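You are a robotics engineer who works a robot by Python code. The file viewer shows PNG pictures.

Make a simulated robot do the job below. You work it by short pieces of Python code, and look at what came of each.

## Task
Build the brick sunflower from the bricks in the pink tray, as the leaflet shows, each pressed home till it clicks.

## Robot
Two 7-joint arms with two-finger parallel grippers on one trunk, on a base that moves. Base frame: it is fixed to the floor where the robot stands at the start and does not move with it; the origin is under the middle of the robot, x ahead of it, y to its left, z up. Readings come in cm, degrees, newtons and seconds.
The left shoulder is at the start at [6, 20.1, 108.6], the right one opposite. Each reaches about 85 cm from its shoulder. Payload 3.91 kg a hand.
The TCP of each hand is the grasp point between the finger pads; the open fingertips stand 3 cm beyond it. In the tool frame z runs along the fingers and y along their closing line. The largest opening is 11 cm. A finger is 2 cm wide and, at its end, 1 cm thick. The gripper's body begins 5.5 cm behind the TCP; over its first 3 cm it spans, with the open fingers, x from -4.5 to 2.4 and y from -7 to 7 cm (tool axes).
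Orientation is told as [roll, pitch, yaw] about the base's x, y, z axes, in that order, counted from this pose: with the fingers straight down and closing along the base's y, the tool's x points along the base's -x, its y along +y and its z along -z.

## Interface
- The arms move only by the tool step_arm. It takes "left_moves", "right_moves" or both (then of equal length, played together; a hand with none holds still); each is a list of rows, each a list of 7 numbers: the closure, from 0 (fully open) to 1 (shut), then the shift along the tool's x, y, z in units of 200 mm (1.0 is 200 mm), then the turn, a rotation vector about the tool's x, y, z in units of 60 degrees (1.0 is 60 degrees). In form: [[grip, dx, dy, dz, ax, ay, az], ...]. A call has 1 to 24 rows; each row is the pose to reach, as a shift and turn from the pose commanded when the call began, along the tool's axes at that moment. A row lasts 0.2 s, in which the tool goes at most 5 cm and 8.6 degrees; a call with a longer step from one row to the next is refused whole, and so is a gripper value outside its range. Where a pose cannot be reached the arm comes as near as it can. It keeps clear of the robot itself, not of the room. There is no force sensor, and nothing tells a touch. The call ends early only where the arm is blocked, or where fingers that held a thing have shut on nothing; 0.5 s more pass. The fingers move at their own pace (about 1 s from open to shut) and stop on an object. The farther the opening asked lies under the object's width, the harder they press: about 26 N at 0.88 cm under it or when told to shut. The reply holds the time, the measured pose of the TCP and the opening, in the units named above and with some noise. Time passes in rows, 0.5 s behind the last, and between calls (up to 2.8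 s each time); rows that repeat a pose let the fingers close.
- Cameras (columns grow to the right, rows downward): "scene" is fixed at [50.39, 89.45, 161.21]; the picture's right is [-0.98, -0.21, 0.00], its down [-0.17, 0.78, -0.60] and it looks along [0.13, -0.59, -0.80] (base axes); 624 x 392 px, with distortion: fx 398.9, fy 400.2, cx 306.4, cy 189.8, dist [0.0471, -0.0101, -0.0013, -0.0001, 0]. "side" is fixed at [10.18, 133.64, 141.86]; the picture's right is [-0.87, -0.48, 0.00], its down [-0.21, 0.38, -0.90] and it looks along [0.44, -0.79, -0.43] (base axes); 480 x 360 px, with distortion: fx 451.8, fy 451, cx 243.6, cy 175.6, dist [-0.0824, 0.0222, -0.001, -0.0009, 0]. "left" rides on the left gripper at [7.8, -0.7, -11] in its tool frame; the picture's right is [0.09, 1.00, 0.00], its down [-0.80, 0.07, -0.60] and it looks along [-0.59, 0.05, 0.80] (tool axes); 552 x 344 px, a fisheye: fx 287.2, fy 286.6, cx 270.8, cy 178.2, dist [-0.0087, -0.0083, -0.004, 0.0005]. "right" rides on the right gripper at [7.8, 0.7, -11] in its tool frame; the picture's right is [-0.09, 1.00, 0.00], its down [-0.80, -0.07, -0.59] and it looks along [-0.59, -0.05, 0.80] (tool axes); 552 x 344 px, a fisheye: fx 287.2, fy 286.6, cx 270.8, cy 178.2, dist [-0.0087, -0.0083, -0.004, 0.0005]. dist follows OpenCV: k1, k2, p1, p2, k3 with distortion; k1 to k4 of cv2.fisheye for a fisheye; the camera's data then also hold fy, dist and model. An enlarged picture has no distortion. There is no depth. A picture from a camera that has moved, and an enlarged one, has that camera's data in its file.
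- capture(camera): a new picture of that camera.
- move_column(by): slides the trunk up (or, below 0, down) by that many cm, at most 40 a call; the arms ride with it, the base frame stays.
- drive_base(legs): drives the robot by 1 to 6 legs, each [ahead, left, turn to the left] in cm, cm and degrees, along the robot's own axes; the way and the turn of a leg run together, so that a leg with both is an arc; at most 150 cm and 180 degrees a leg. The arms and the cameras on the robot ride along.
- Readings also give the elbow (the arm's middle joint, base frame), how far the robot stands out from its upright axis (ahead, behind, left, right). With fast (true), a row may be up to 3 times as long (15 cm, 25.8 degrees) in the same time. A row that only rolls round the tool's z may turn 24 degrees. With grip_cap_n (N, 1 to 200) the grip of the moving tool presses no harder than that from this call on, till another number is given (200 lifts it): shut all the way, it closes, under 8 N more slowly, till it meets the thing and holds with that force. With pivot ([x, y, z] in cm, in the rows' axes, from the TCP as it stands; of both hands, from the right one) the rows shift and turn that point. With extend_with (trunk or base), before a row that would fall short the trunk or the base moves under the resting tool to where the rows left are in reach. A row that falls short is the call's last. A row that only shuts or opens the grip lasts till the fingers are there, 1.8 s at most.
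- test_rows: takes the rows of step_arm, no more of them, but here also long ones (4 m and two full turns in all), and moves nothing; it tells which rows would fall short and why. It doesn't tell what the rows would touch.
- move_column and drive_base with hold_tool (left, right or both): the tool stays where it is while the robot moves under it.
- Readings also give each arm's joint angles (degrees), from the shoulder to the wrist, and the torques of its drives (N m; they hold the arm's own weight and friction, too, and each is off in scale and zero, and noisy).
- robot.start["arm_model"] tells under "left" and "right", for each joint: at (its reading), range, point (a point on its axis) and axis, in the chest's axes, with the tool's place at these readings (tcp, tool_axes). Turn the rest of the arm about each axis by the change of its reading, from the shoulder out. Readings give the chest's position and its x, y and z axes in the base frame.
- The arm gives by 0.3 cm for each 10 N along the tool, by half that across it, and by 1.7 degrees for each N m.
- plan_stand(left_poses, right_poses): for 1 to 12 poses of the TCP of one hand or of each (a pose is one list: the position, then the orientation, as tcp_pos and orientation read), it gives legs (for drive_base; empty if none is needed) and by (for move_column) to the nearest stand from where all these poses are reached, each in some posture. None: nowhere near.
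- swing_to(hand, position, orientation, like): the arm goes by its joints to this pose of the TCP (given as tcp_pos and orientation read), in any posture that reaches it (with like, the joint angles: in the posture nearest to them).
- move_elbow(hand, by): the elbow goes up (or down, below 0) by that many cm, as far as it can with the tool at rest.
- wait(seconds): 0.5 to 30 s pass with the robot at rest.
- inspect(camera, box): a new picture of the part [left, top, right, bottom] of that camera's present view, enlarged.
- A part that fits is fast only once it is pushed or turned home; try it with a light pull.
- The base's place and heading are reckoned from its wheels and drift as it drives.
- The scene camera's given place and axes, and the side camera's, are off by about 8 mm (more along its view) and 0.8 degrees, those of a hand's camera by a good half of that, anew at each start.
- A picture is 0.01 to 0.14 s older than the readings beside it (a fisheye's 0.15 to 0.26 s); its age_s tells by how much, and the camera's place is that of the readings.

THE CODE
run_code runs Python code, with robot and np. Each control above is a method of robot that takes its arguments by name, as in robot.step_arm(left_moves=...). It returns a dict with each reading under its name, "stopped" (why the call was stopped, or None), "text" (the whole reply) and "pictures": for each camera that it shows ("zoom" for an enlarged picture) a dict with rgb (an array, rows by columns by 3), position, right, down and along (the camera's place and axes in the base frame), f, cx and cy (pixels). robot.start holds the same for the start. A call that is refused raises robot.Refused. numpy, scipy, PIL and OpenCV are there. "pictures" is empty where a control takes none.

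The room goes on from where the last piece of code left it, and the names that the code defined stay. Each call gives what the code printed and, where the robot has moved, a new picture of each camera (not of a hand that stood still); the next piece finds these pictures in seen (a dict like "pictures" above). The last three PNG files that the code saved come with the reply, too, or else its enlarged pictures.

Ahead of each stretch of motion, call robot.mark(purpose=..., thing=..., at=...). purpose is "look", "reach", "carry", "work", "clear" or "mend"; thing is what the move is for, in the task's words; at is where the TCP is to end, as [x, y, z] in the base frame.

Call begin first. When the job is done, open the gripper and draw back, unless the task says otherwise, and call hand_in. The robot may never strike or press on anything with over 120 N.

Request:
begin()

```text
The code runs in /workdir/runs/start0.
time_s: 0.0
left_tcp_pos: [36.02, 39.93, 109.3]
left_orientation: [-0.2, 0.1, 0.1]
left_finger_gap: 11.02
left_joint angles: [17.4, 2.5, -3.3, 100.7, -19.7, 70.6, -15.0]
left_joint torques: [-1.73, -8.0, 2.08, -6.34, 0.07, -0.03, 0.0]
left_elbow: [7.51, 31.92, 140.28]
right_tcp_pos: [44.6, 0.38, 101.79]
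right_orientation: [0.0, 0.1, 0.1]
right_finger_gap: 11.01
right_joint angles: [-42.8, 40.4, -16.1, 91.1, -8.1, 59.9, 34.2]
right_joint torques: [-5.09, -11.05, 1.18, -6.29, 0.12, 0.1, 0.01]
right_elbow: [22.11, -14.99, 137.69]
trunk travel left (down, up): [-53.0, 6.0]
robot x, y, heading: [0.03, -0.03, 0.1]
stands out: [50.0, 28.7, 46.9, 29.8]
chest position: [0.17, 0.13, 108.71]
chest axes: [[1.0, 0.0, -0.0015], [0.0, 1.0, -0.001], [0.0015, 0.001, 1.0]]
at 0 s; pictures: scene, right, left, side
```

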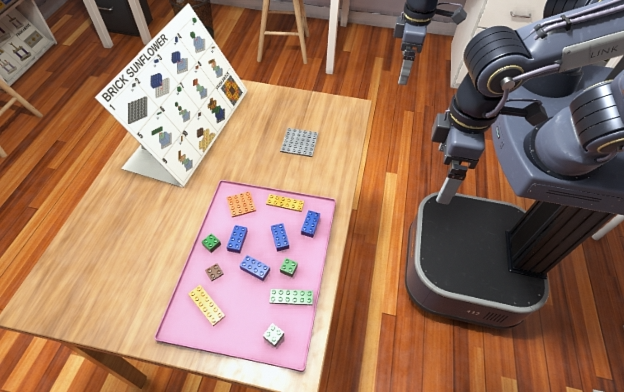

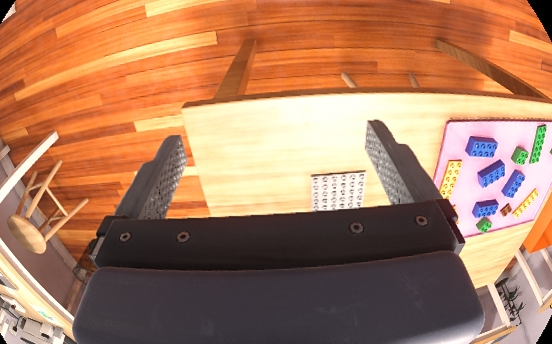

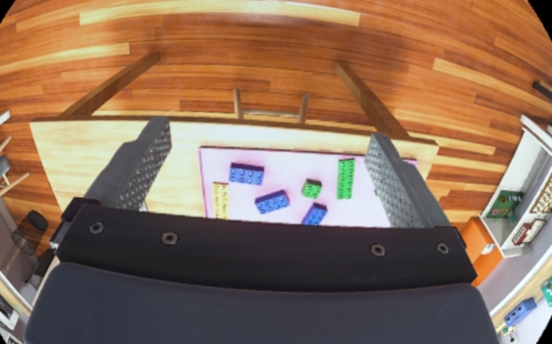

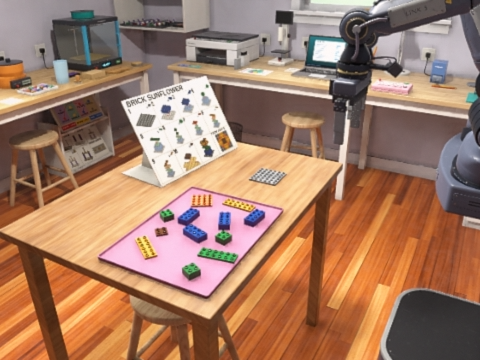

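```python
from PIL import Image
import cv2
print(robot.start.keys())
print(robot.start['arm_model'])
def sv(p,name): Image.fromarray(p['rgb']).save(name)
r=robot.inspect(camera='scene',box=[90,0,260,190]); z=r['pictures']['zoom']; print(z['rgb'].shape, {k:v for k,v in z.items() if k!='rgb'}); sv(z,'a.png')
r=robot.inspect(camera='side',box=[115,70,245,190]); z=r['pictures']['zoom']; sv(z,'b.png')
r=robot.inspect(camera='scene',box=[150,170,350,380]); z=r['pictures']['zoom']; sv(z,'c.png')
print(r['text'])
```

```text
dict_keys(['stopped', 'text', 'time_s', 'left_tcp_pos', 'left_orientation', 'left_finger_gap', 'left_joint angles', 'left_joint torques', 'left_elbow', 'right_tcp_pos', 'right_orientation', 'right_finger_gap', 'right_joint angles', 'right_joint torques', 'right_elbow', 'trunk travel left (down, up)', 'robot x, y, heading', 'stands out', 'chest position', 'chest axes', 'pictures', 'arm_model'])
{'left': {'at': [17.35, 2.52, -3.26, 100.68, -19.74, 70.57, -15.01], 'range': [[-129.0, 129.0], [-84.0, 118.0], [-147.0, 147.0], [2.0, 152.0], [-164.0, 164.0], [-115.0, 115.0], [-172.0, 172.0]], 'point': [[5.86, 14.53, -15.07], [5.83, 20.03, 0.05], [6.24, 23.62, 9.53], [7.2, 32.0, 31.63], [16.3, 34.44, 28.33], [35.64, 39.63, 21.32], [35.66, 39.63, 14.32]], 'axis': [[-0.0014, 0.342, 0.9397], [-0.2977, 0.8969, -0.3269], [-0.0405, -0.354, -0.9344], [-0.3516, 0.8804, -0.3183], [-0.9116, -0.2445, 0.3305], [-0.2589, 0.9659, 0.0005], [-0.0021, -0.001, 1.0]], 'slides': [False, False, False, False, False, False, False], 'tcp': [35.69, 39.65, 0.82], 'tool_axes': [[-1.0, 0.0001, -0.0021], [0.0001, 1.0, 0.001], [0.0021, 0.001, -1.0]]}, 'right': {'at': [-42.85, 40.36, -16.09, 91.13, -8.12, 59.95, 34.24], 'range': [[-129.0, 129.0], [-84.0, 118.0], [-147.0, 147.0], [2.0, 152.0], [-164.0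, 164.0], [-115.0, 115.0], [-172.0, 172.0]], 'point': [[5.86, -14.71, -15.1], [5.83, -20.25, 0.01], [10.64, -18.71, 8.81], [21.84, -15.12, 29.34], [28.99, -10.26, 24.36], [44.2, 0.09, 13.77], [44.21, 0.09, 6.77]], 'axis': [[0.0014, 0.3438, -0.9391], [-0.6804, 0.6885, 0.251], [0.4735, 0.1516, 0.8677], [-0.4987, 0.8581, 0.1223], [0.7166, 0.4875, -0.4989], [-0.5626, 0.8267, -0.0002], [0.0019, 0.0011, -1.0]], 'slides': [False, False, False, False, False, False, False], 'tcp': [44.23, 0.11, -6.73], 'tool_axes': [[-1.0, 0.0001, -0.0019], [0.0001, 1.0, 0.0011], [0.0019, 0.0011, -1.0]]}}
(388, 624, 3) {'position': array([ 50.39,  89.45, 161.21]), 'right': array([-0.9772, -0.2122,  0.    ]), 'down': array([-0.1697,  0.7812, -0.6007]), 'along': array([ 0.1275, -0.587 , -0.7995]), 'f': 827.4, 'cx': 581.0, 'cy': 387.6, 'age_s': 0.038}
1.87 times; it has an f, cx and cy of its own
at 0 s; pictures: a.png, b.png, c.png
```

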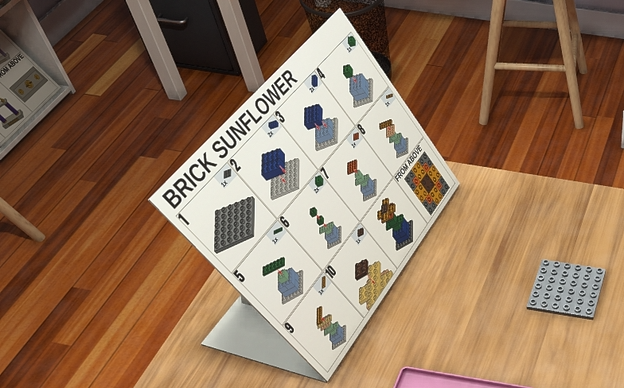

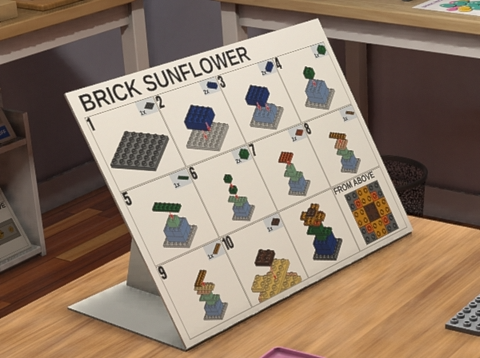

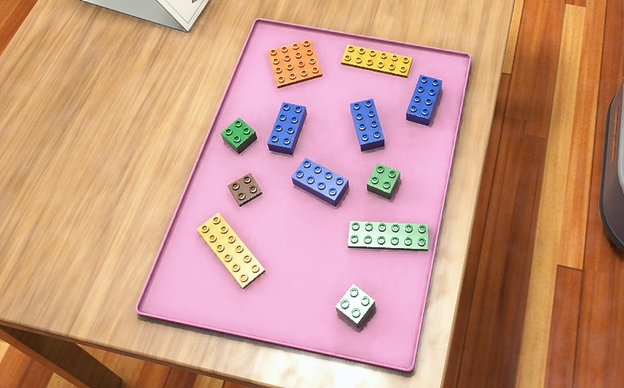

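```python
def zoom(cam,box):
    return robot.inspect(camera=cam,box=[float(b) for b in box])['pictures']['zoom']
def ray(p,u,v):
    # undistorted pinhole pic
    d=np.array(p['along'])+np.array(p['right'])*(u-p['cx'])/p['f']+np.array(p['down'])*(v-p['cy'])/p.get('fy',p['f'])
    return d/np.linalg.norm(d)
def proj(p,X):
    X=np.asarray(X,float)-np.array(p['position'])
    z=X@np.array(p['along'])
    return np.stack([p['cx']+p['f']*(X@np.array(p['right']))/z, p['cy']+p.get('fy',p['f'])*(X@np.array(p['down']))/z],-1)
z1=zoom('side',[118,85,198,145]); z2=zoom('side',[160,72,240,132]); z3=zoom('side',[135,125,215,185]); z4=zoom('side',[165,110,245,170])
for z in (z1,z2,z3,z4): print({k:v for k,v in z.items() if k!='rgb'})
def up(a,s): return cv2.resize(a,None,fx=s,fy=s,interpolation=cv2.INTER_CUBIC)
Image.fromarray(up(z1['rgb'],2)).save('a.png');Image.fromarray(up(z2['rgb'],2)).save('b.png');Image.fromarray(up(z4['rgb'],2)).save('c.png')
print(robot.start['pictures']['left'].keys())
```

```text
{'position': array([ 10.18, 133.64, 141.86]), 'right': array([-0.8749, -0.4844,  0.    ]), 'down': array([-0.2088,  0.3771, -0.9024]), 'along': array([ 0.4371, -0.7894, -0.431 ]), 'f': 2662.7, 'cx': 747.4, 'cy': 539.0, 'age_s': 0.047}
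{'position': array([ 10.18, 133.64, 141.86]), 'right': array([-0.8749, -0.4844,  0.    ]), 'down': array([-0.2088,  0.3771, -0.9024]), 'along': array([ 0.4371, -0.7894, -0.431 ]), 'f': 2670.3, 'cx': 499.0, 'cy': 616.7, 'age_s': 0.047}
{'position': array([ 10.18, 133.64, 141.86]), 'right': array([-0.8749, -0.4844,  0.    ]), 'down': array([-0.2088,  0.3771, -0.9024]), 'along': array([ 0.4371, -0.7894, -0.431 ]), 'f': 2681.7, 'cx': 648.5, 'cy': 302.2, 'age_s': 0.047}
{'position': array([ 10.18, 133.64, 141.86]), 'right': array([-0.8749, -0.4844,  0.    ]), 'down': array([-0.2088,  0.3771, -0.9024]), 'along': array([ 0.4371, -0.7894, -0.431 ]), 'f': 2681.7, 'cx': 469.8, 'cy': 391.4, 'age_s': 0.047}
dict_keys(['position', 'right', 'down', 'along', 'f', 'cx', 'cy', 'fy', 'dist', 'model', 'age_s', 'rgb'])
at 0 s; pictures: a.png, b.png, c.png
```

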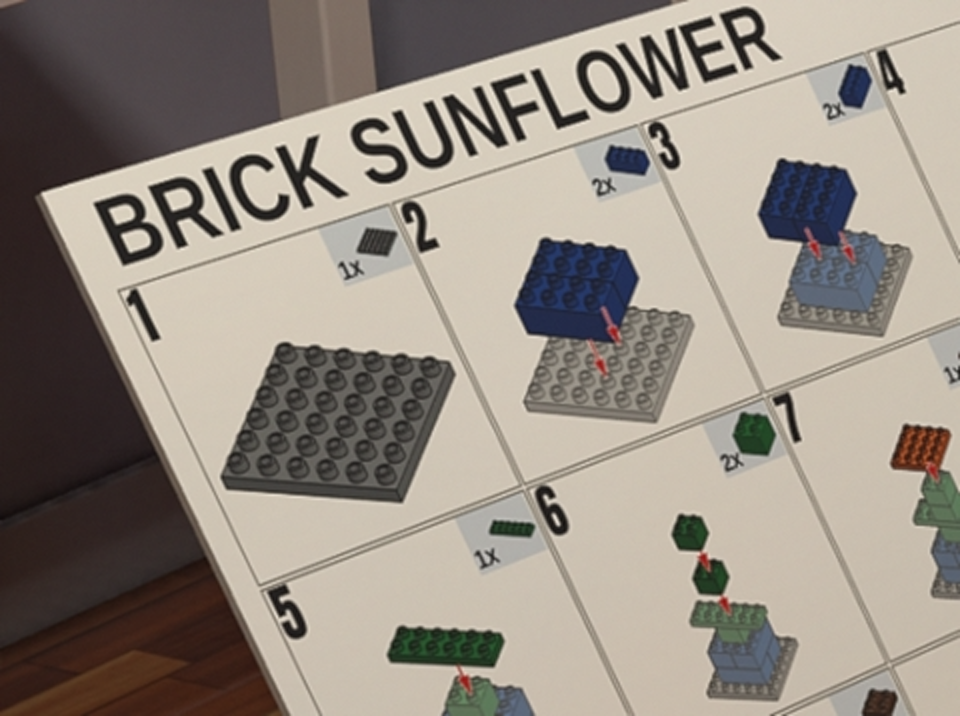

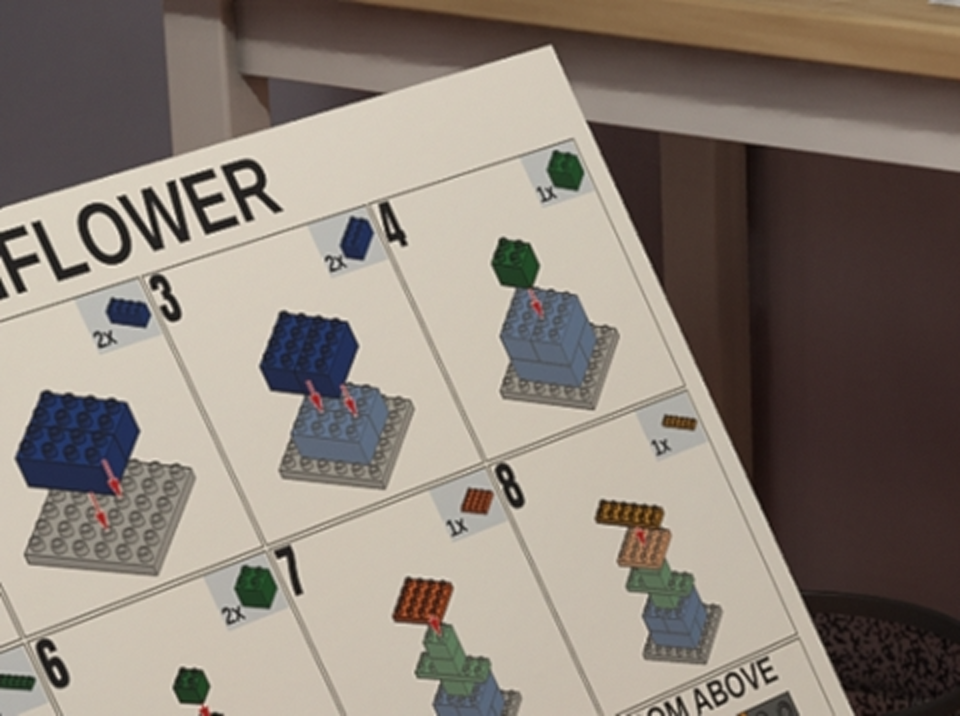

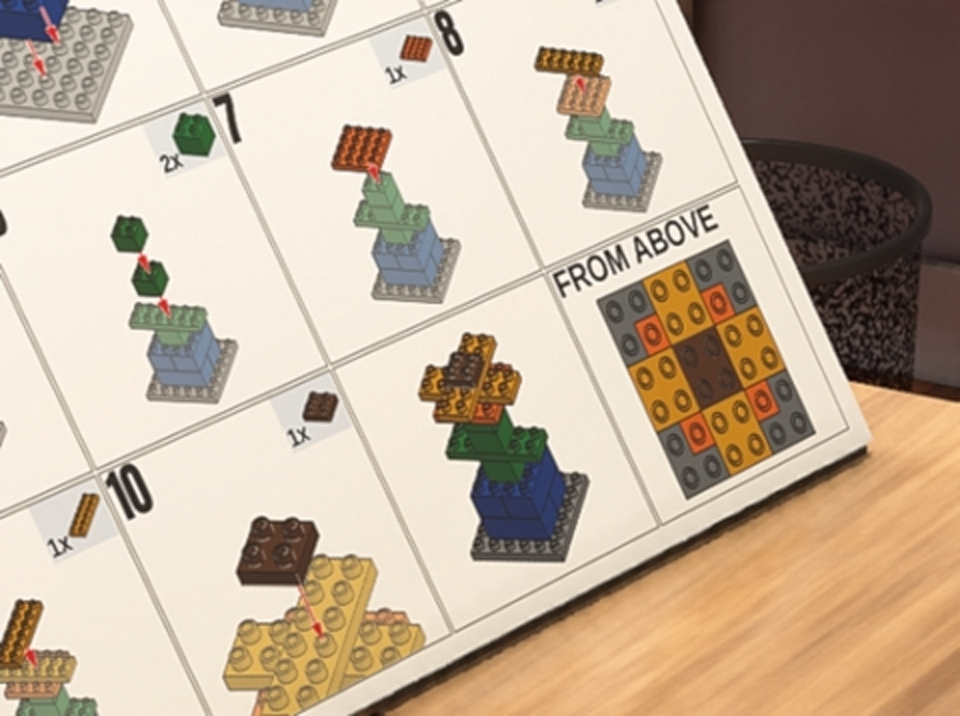

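```python
# leaflet frame corners (inner grid) as rays from side camera
cTL=ray(z1,118/2,290/2); cTR=ray(z2,574/2,139/2); cBR=ray(z4,848/2,428/2)
Image.fromarray(up(z3['rgb'],2)).save('a.png')
```

```text
at 0 s; pictures: a.png
```

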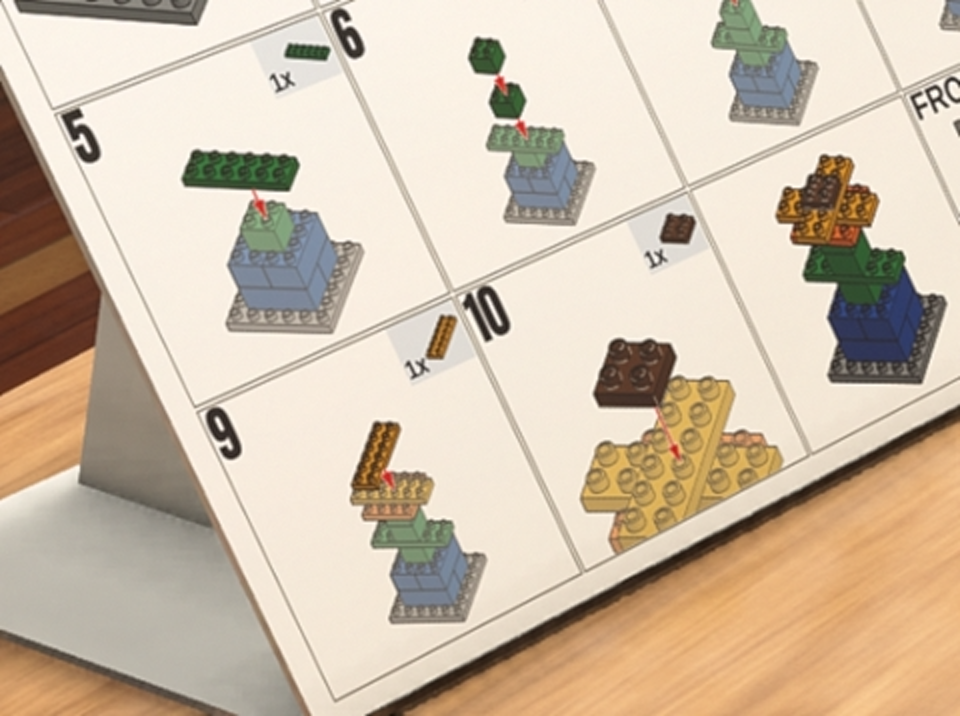

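```python
cBL=ray(z3,335/2,699/2)
P0=np.array(z1['position'])
W,H=2000,1300
def rect(z):
    src=proj(z,[P0+c for c in (cTL,cTR,cBR,cBL)]).astype(np.float32)
    M=cv2.getPerspectiveTransform(src,np.float32([[0,0],[W,0],[W,H],[0,H]]))
    im=cv2.warpPerspective(z['rgb'].astype(np.float32),M,(W,H),flags=cv2.INTER_CUBIC)
    m=np.zeros(z['rgb'].shape[:2],np.float32); m[3:-3,3:-3]=1
    m=cv2.warpPerspective(m,M,(W,H))
    return im,m
acc=0;ms=0
for box in ([118,85,198,145],[160,72,240,132],[135,125,215,185],[165,110,245,170],[125,105,205,165],[145,95,225,155],[150,115,230,175]):
    z=zoom('side',box); im,m=rect(z)
    im=im*230/np.percentile(im[m>0.99],70)
    acc=acc+im*m[...,None]; ms=ms+m
L=np.clip(acc/np.maximum(ms,1e-3)[...,None],0,255).astype(np.uint8)
Image.fromarray(L[:440]).save('a.png');Image.fromarray(L[430:870]).save('b.png');Image.fromarray(L[860:]).save('c.png')
```

```text
at 0 s; pictures: a.png, b.png, c.png
```

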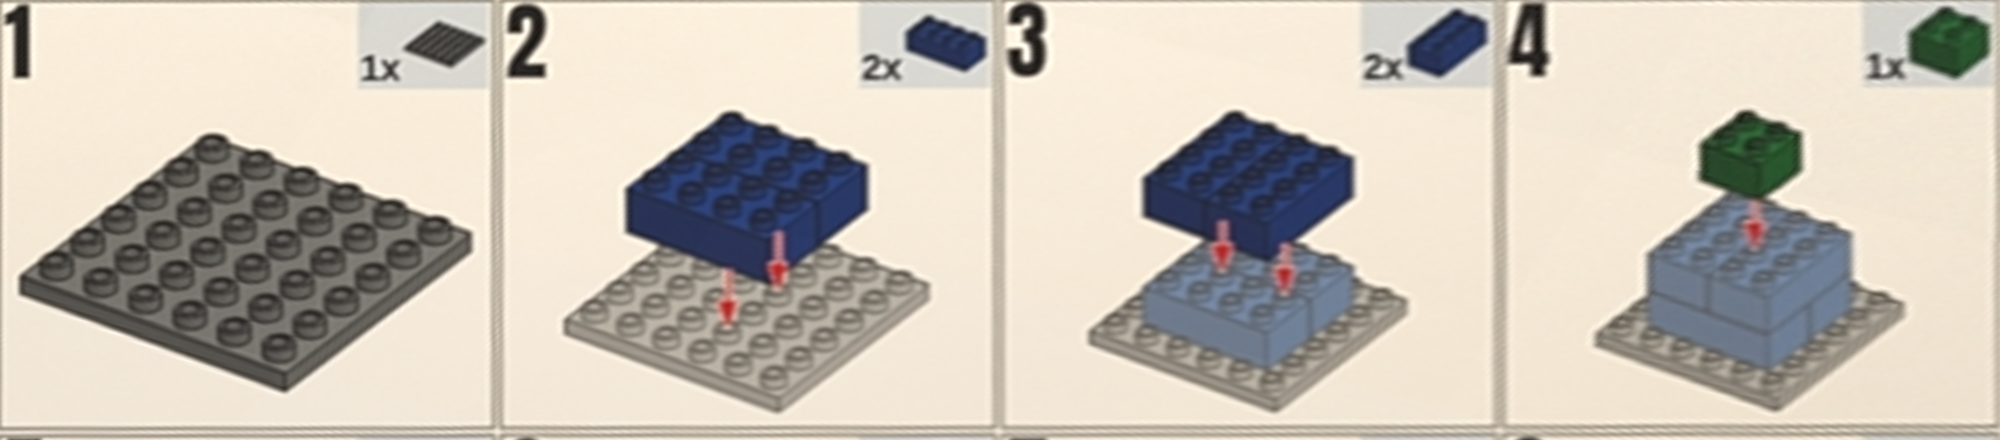

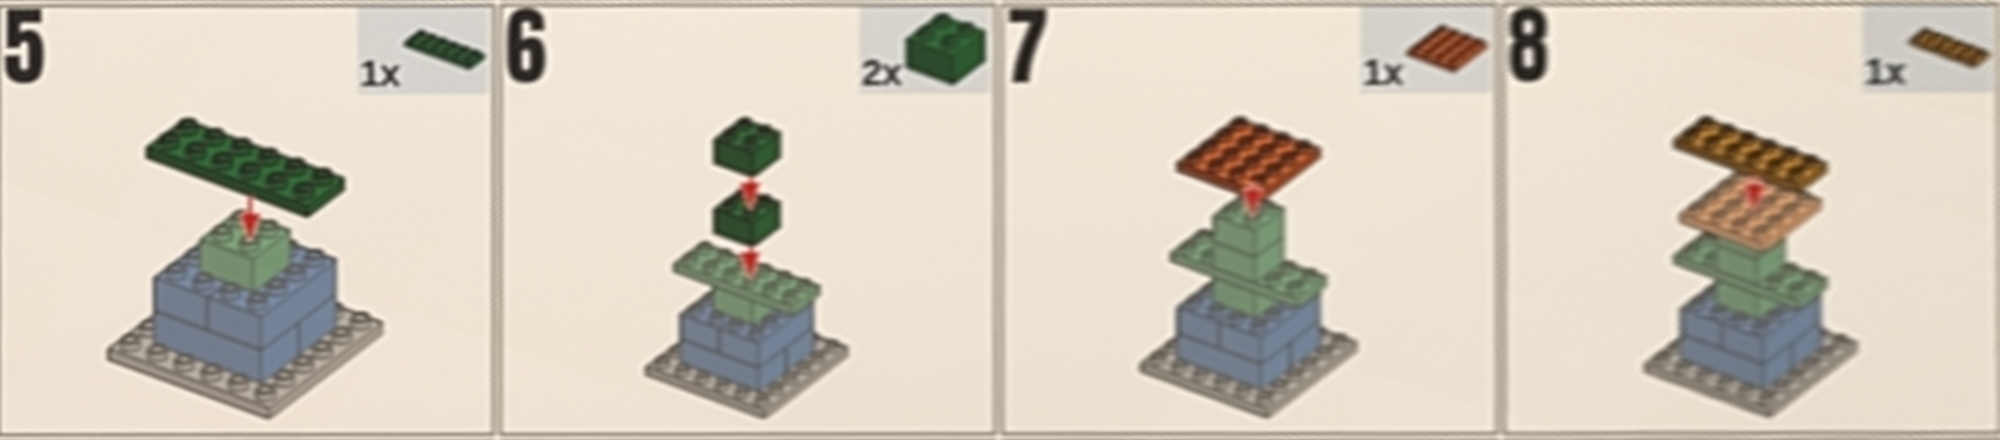

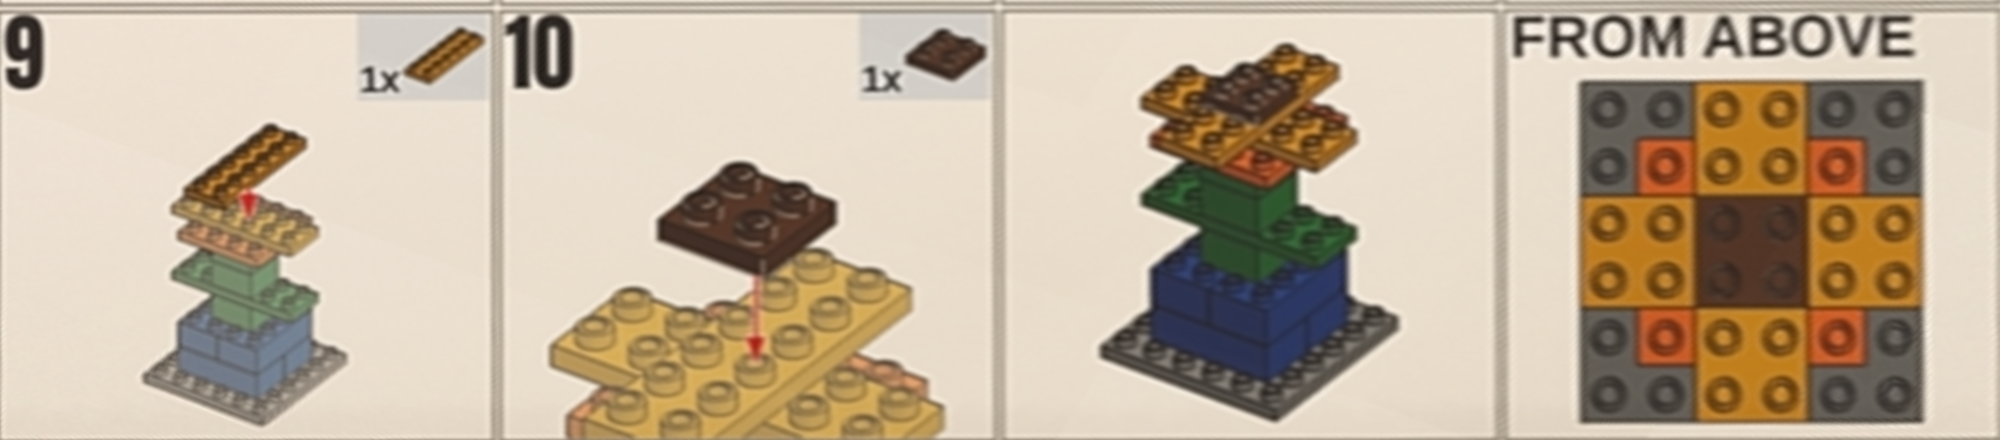

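```python
zs=zoom('scene',[248,109,352,174]); zd=zoom('side',[228,147,308,207]); zr=zoom('right',[293,162,385,219])
for z in (zs,zd,zr): print({k:v for k,v in z.items() if k!='rgb'})
Image.fromarray(up(zs['rgb'],2)).save('a.png');Image.fromarray(up(zd['rgb'],2)).save('b.png');Image.fromarray(up(zr['rgb'],2)).save('c.png')
```

```text
{'position': array([ 50.39,  89.45, 161.21]), 'right': array([-0.9772, -0.2122,  0.    ]), 'down': array([-0.1697,  0.7812, -0.6007]), 'along': array([ 0.1275, -0.587 , -0.7995]), 'f': 2395.7, 'cx': 350.1, 'cy': 482.5, 'age_s': 0.038}
{'position': array([ 10.18, 133.64, 141.86]), 'right': array([-0.8749, -0.4844,  0.    ]), 'down': array([-0.2088,  0.3771, -0.9024]), 'along': array([ 0.4371, -0.7894, -0.431 ]), 'f': 2689.4, 'cx': 94.2, 'cy': 170.7, 'age_s': 0.047}
{'position': array([ 36.79,   1.04, 112.76]), 'right': array([8.790e-02, 9.961e-01, 2.000e-04]), 'down': array([ 0.8024, -0.0709,  0.5925]), 'along': array([ 0.5903, -0.0519, -0.8055]), 'f': 1594.6, 'cx': -124.0, 'cy': 202.8, 'age_s': 0.211}
at 0 s; pictures: a.png, b.png, c.png
```

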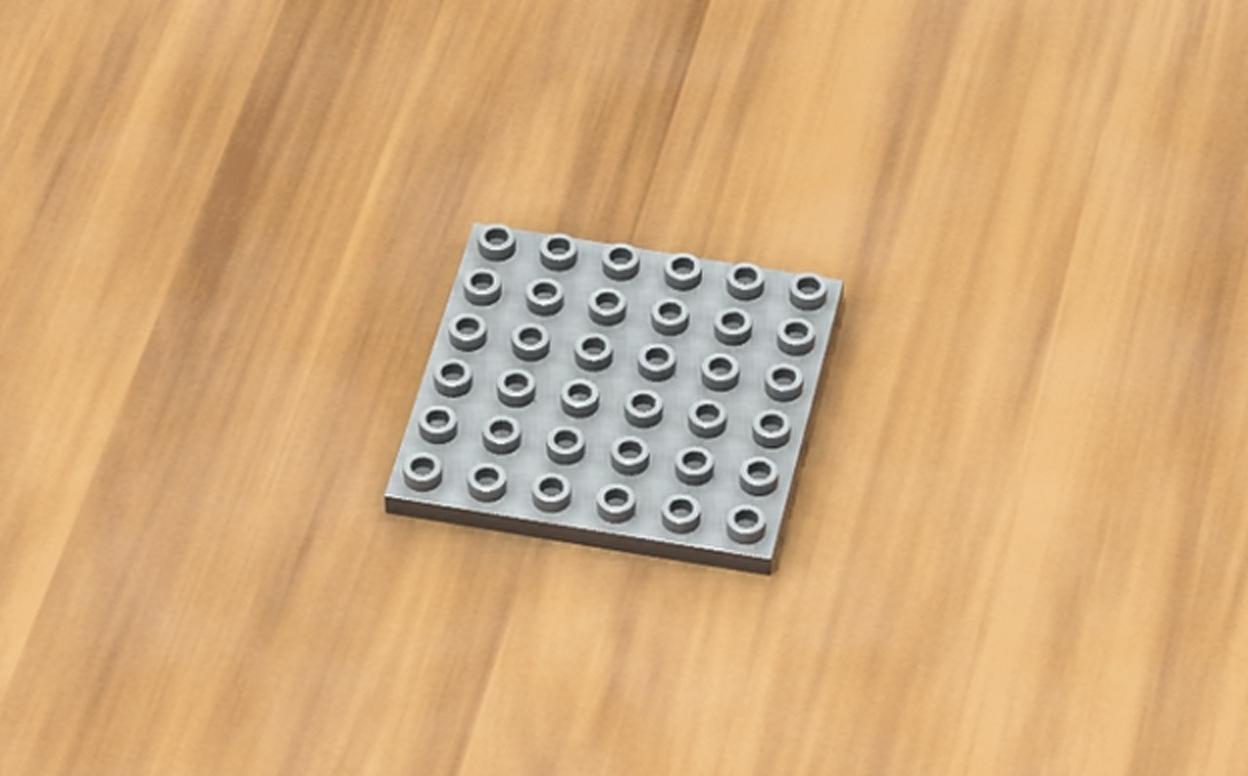

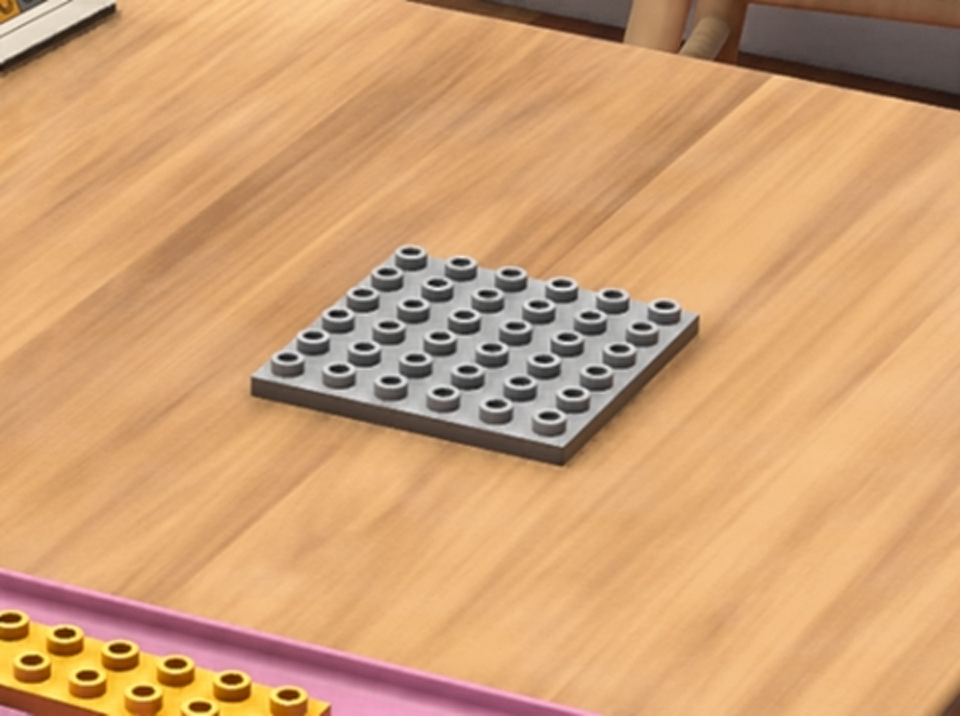

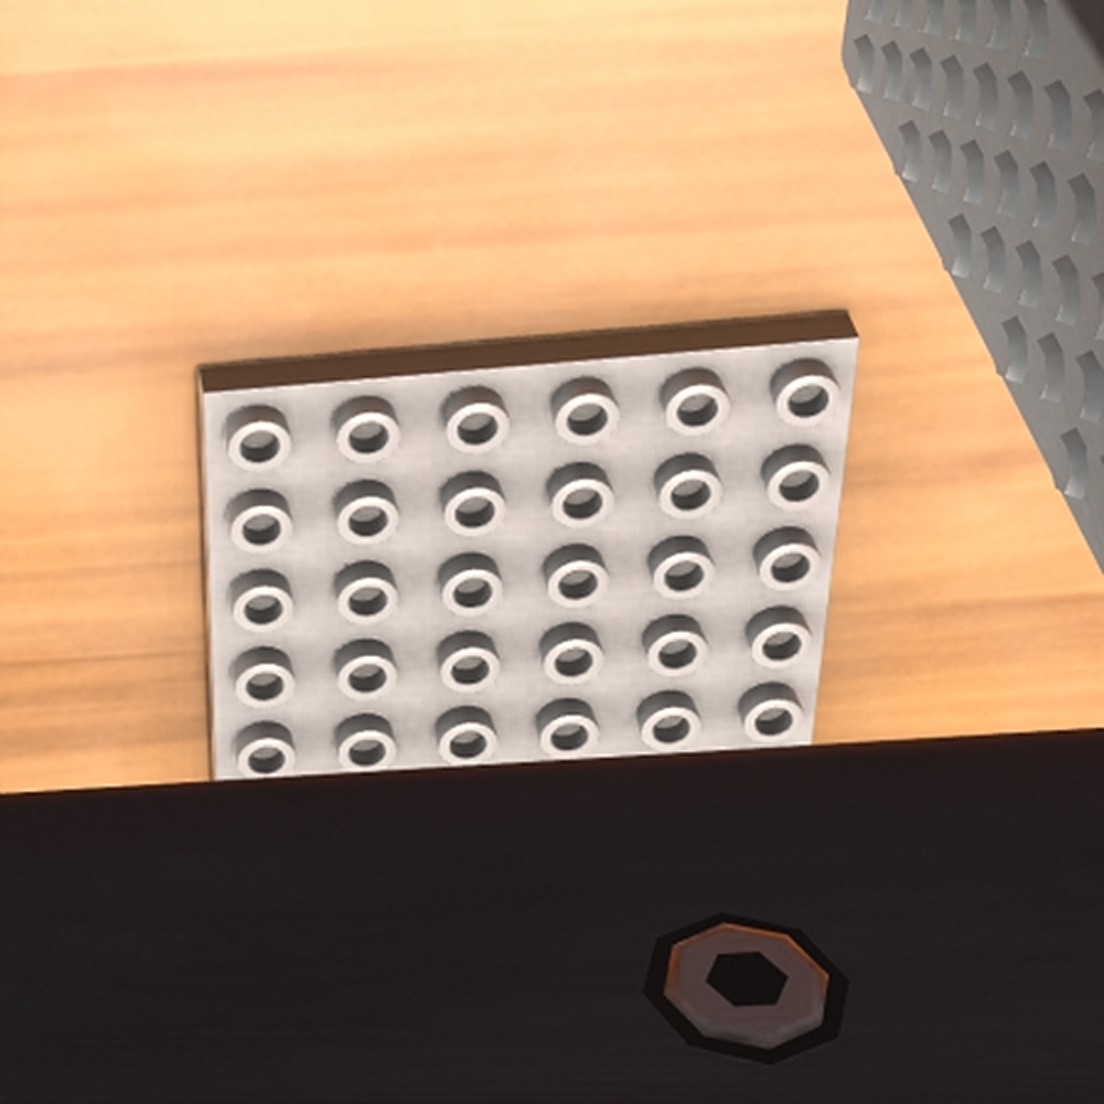

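```python
def tri(obs):
    A=np.zeros((3,3));b=np.zeros(3)
    for p,u,v in obs:
        d=ray(p,u,v);M=np.eye(3)-np.outer(d,d);A+=M;b+=M@np.array(p['position'])
    X=np.linalg.solve(A,b)
    return X,[round(float(np.linalg.norm(np.cross(X-p['position'],ray(p,u,v)))),2) for p,u,v in obs]
def onz(p,u,v,z):
    d=ray(p,u,v);P=np.array(p['position']);return P+d*(z-P[2])/d[2]
h=lambda u,v:((u-.5)/2,(v-.5)/2)
# near-right (low x, low y), near-left (low x, high y), far-left, far-right
S=[(808,286),(746,519),(422,466),(497,237)];D=[(664,306),(549,416),(288,358),(410,252)];Rr=[(258,446),(804,400)]
for i in range(4):
    o=[(zs,*h(*S[i])),(zd,*h(*D[i]))]
    print(tri(o), tri(o+[(zr,*h(*Rr[i]))]) if i<2 else '')
for zz in (74,75,76,77,78):
    a=[onz(zs,*h(*s),zz) for s in S]; b=[onz(zr,*h(*s),zz) for s in Rr]
    print(zz,np.round([np.linalg.norm(a[i]-a[(i+1)%4])/5 for i in range(4)],3),np.linalg.norm(b[0]-b[1])/5,a[0],b[0])
zt1=zoom('scene',[192,183,296,248]);zt2=zoom('scene',[240,183,344,248]);zt3=zoom('side',[170,185,270,260])
Image.fromarray(up(zt1['rgb'],2)).save('a.png');Image.fromarray(up(zt2['rgb'],2)).save('b.png');Image.fromarray(up(zt3['rgb'],2)).save('c.png')
```

```text
(array([65.53553761,  6.27553107, 76.85997038]), [0.24, 0.24]) (array([65.46992069,  5.83639036, 76.35344979]), [0.35, 0.4, 0.52])
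(array([65.43442628, 14.0847494 , 76.78011911]), [0.25, 0.25]) (array([65.38664777, 13.63798504, 76.24985139]), [0.37, 0.4, 0.5])
(array([73.43868948, 14.04049439, 76.68467109]), [0.18, 0.18]) 
(array([73.50372783,  6.3080876 , 76.83766285]), [0.15, 0.15]) 
74 [1.63  1.637 1.631 1.632] 1.6383522239554904 [66.22290881  3.67718992 74.        ] [66.62395699  6.14442934 74.        ]
75 [1.611 1.618 1.612 1.614] 1.596083074730632 [66.04135957  4.66071028 75.        ] [65.85424706  6.01273612 75.        ]
76 [1.592 1.599 1.594 1.595] 1.5538139255057744 [65.85981034  5.64423063 76.        ] [65.08453712  5.88104289 76.        ]
77 [1.574 1.581 1.575 1.576] 1.5115447762809167 [65.6782611   6.62775099 77.        ] [64.31482719  5.74934967 77.        ]
78 [1.555 1.562 1.556 1.558] 1.469275627056059 [65.49671186  7.61127134 78.        ] [63.54511726  5.61765645 78.        ]
at 0 s; pictures: a.png, b.png, c.png
```

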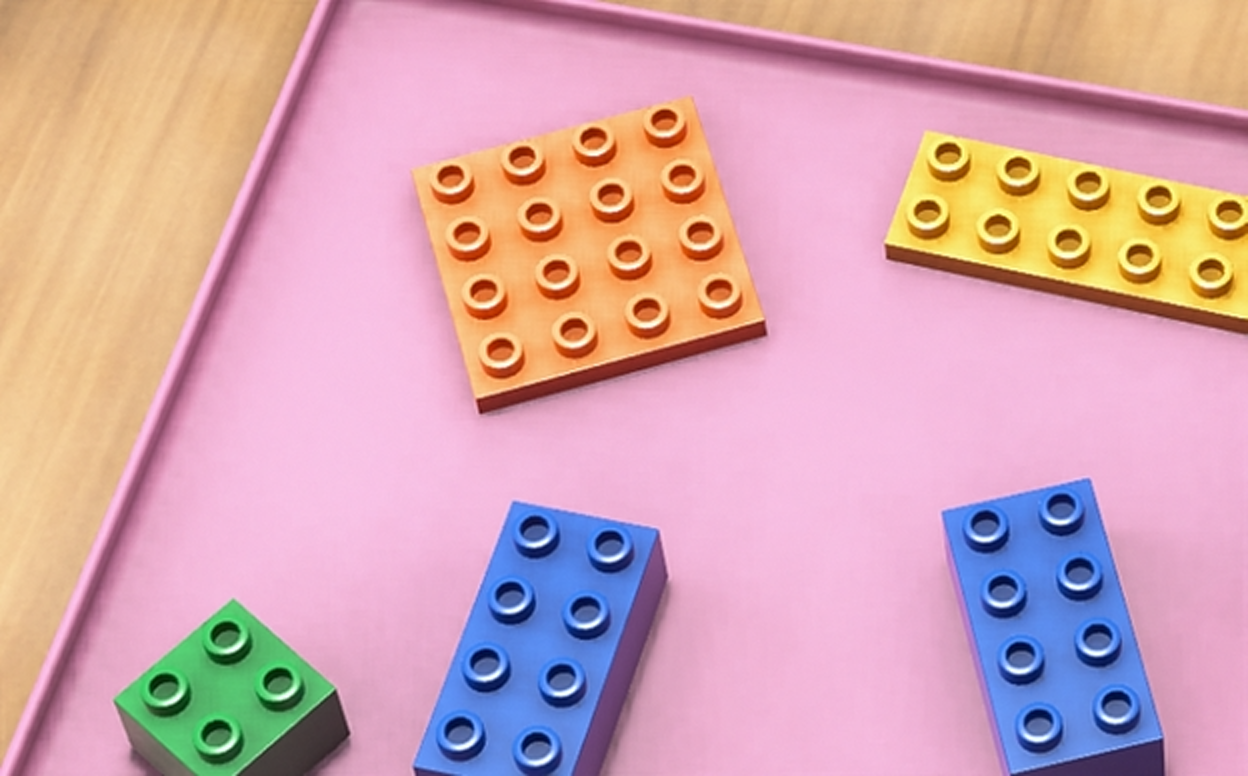

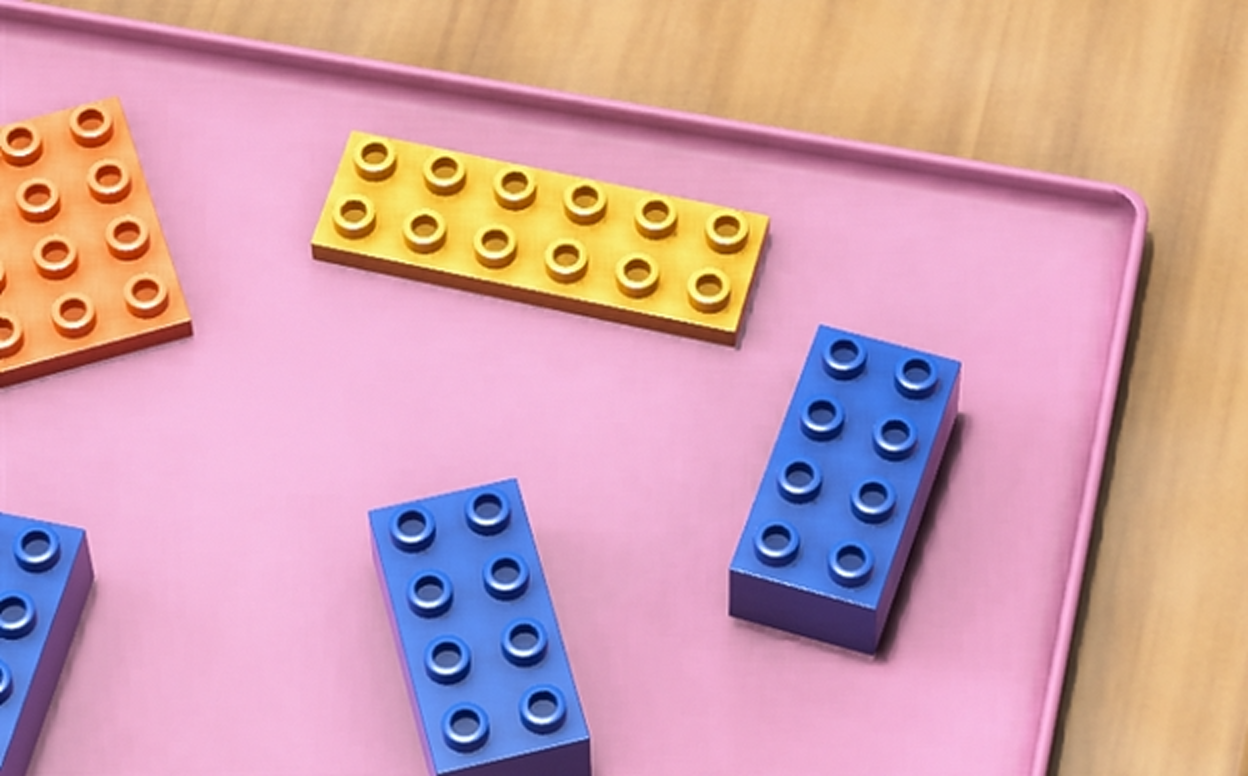

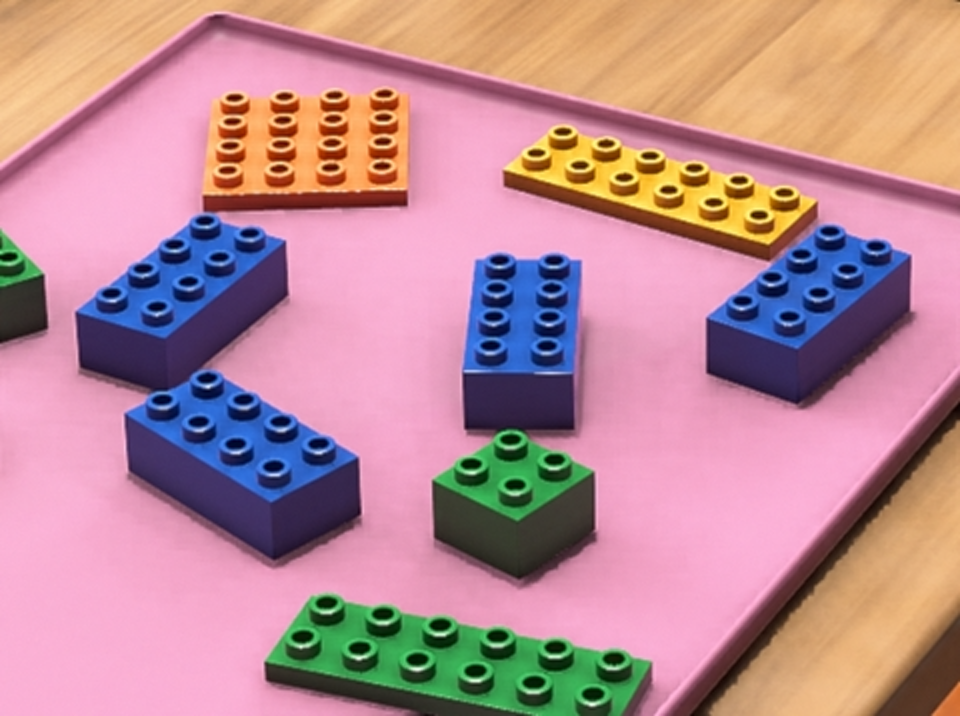

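```python
from scipy.spatial.transform import Rotation as Rot
from scipy.optimize import least_squares
from scipy.ndimage import map_coordinates, gaussian_filter
def ortho(p,x0,x1,y0,y1,z,s=30):
    # picture: up=+x, left=+y
    xs=np.arange(x1,x0,-1/s);ys=np.arange(y1,y0,-1/s)
    X,Y=np.meshgrid(xs,ys,indexing='ij')
    uv=proj(p,np.stack([X,Y,np.full_like(X,z)],-1)).astype(np.float32)
    im=cv2.remap(p['rgb'],uv[...,0],uv[...,1],cv2.INTER_CUBIC)
    hh,ww=p['rgb'].shape[:2]
    m=(uv[...,0]>2)&(uv[...,0]<ww-3)&(uv[...,1]>2)&(uv[...,1]<hh-3)
    return im,m
SZ=[zoom('scene',[u,v,u+104,v+65]) for u in (170,235) for v in (180,220,260,300)]
out=None
for z in SZ:
    im,m=ortho(z,52,84,25,65,76.8)
    if out is None: out=np.zeros_like(im)
    out[m]=im[m]
Image.fromarray(out).save('a.png')
```

```text
at 0 s; pictures: a.png
```

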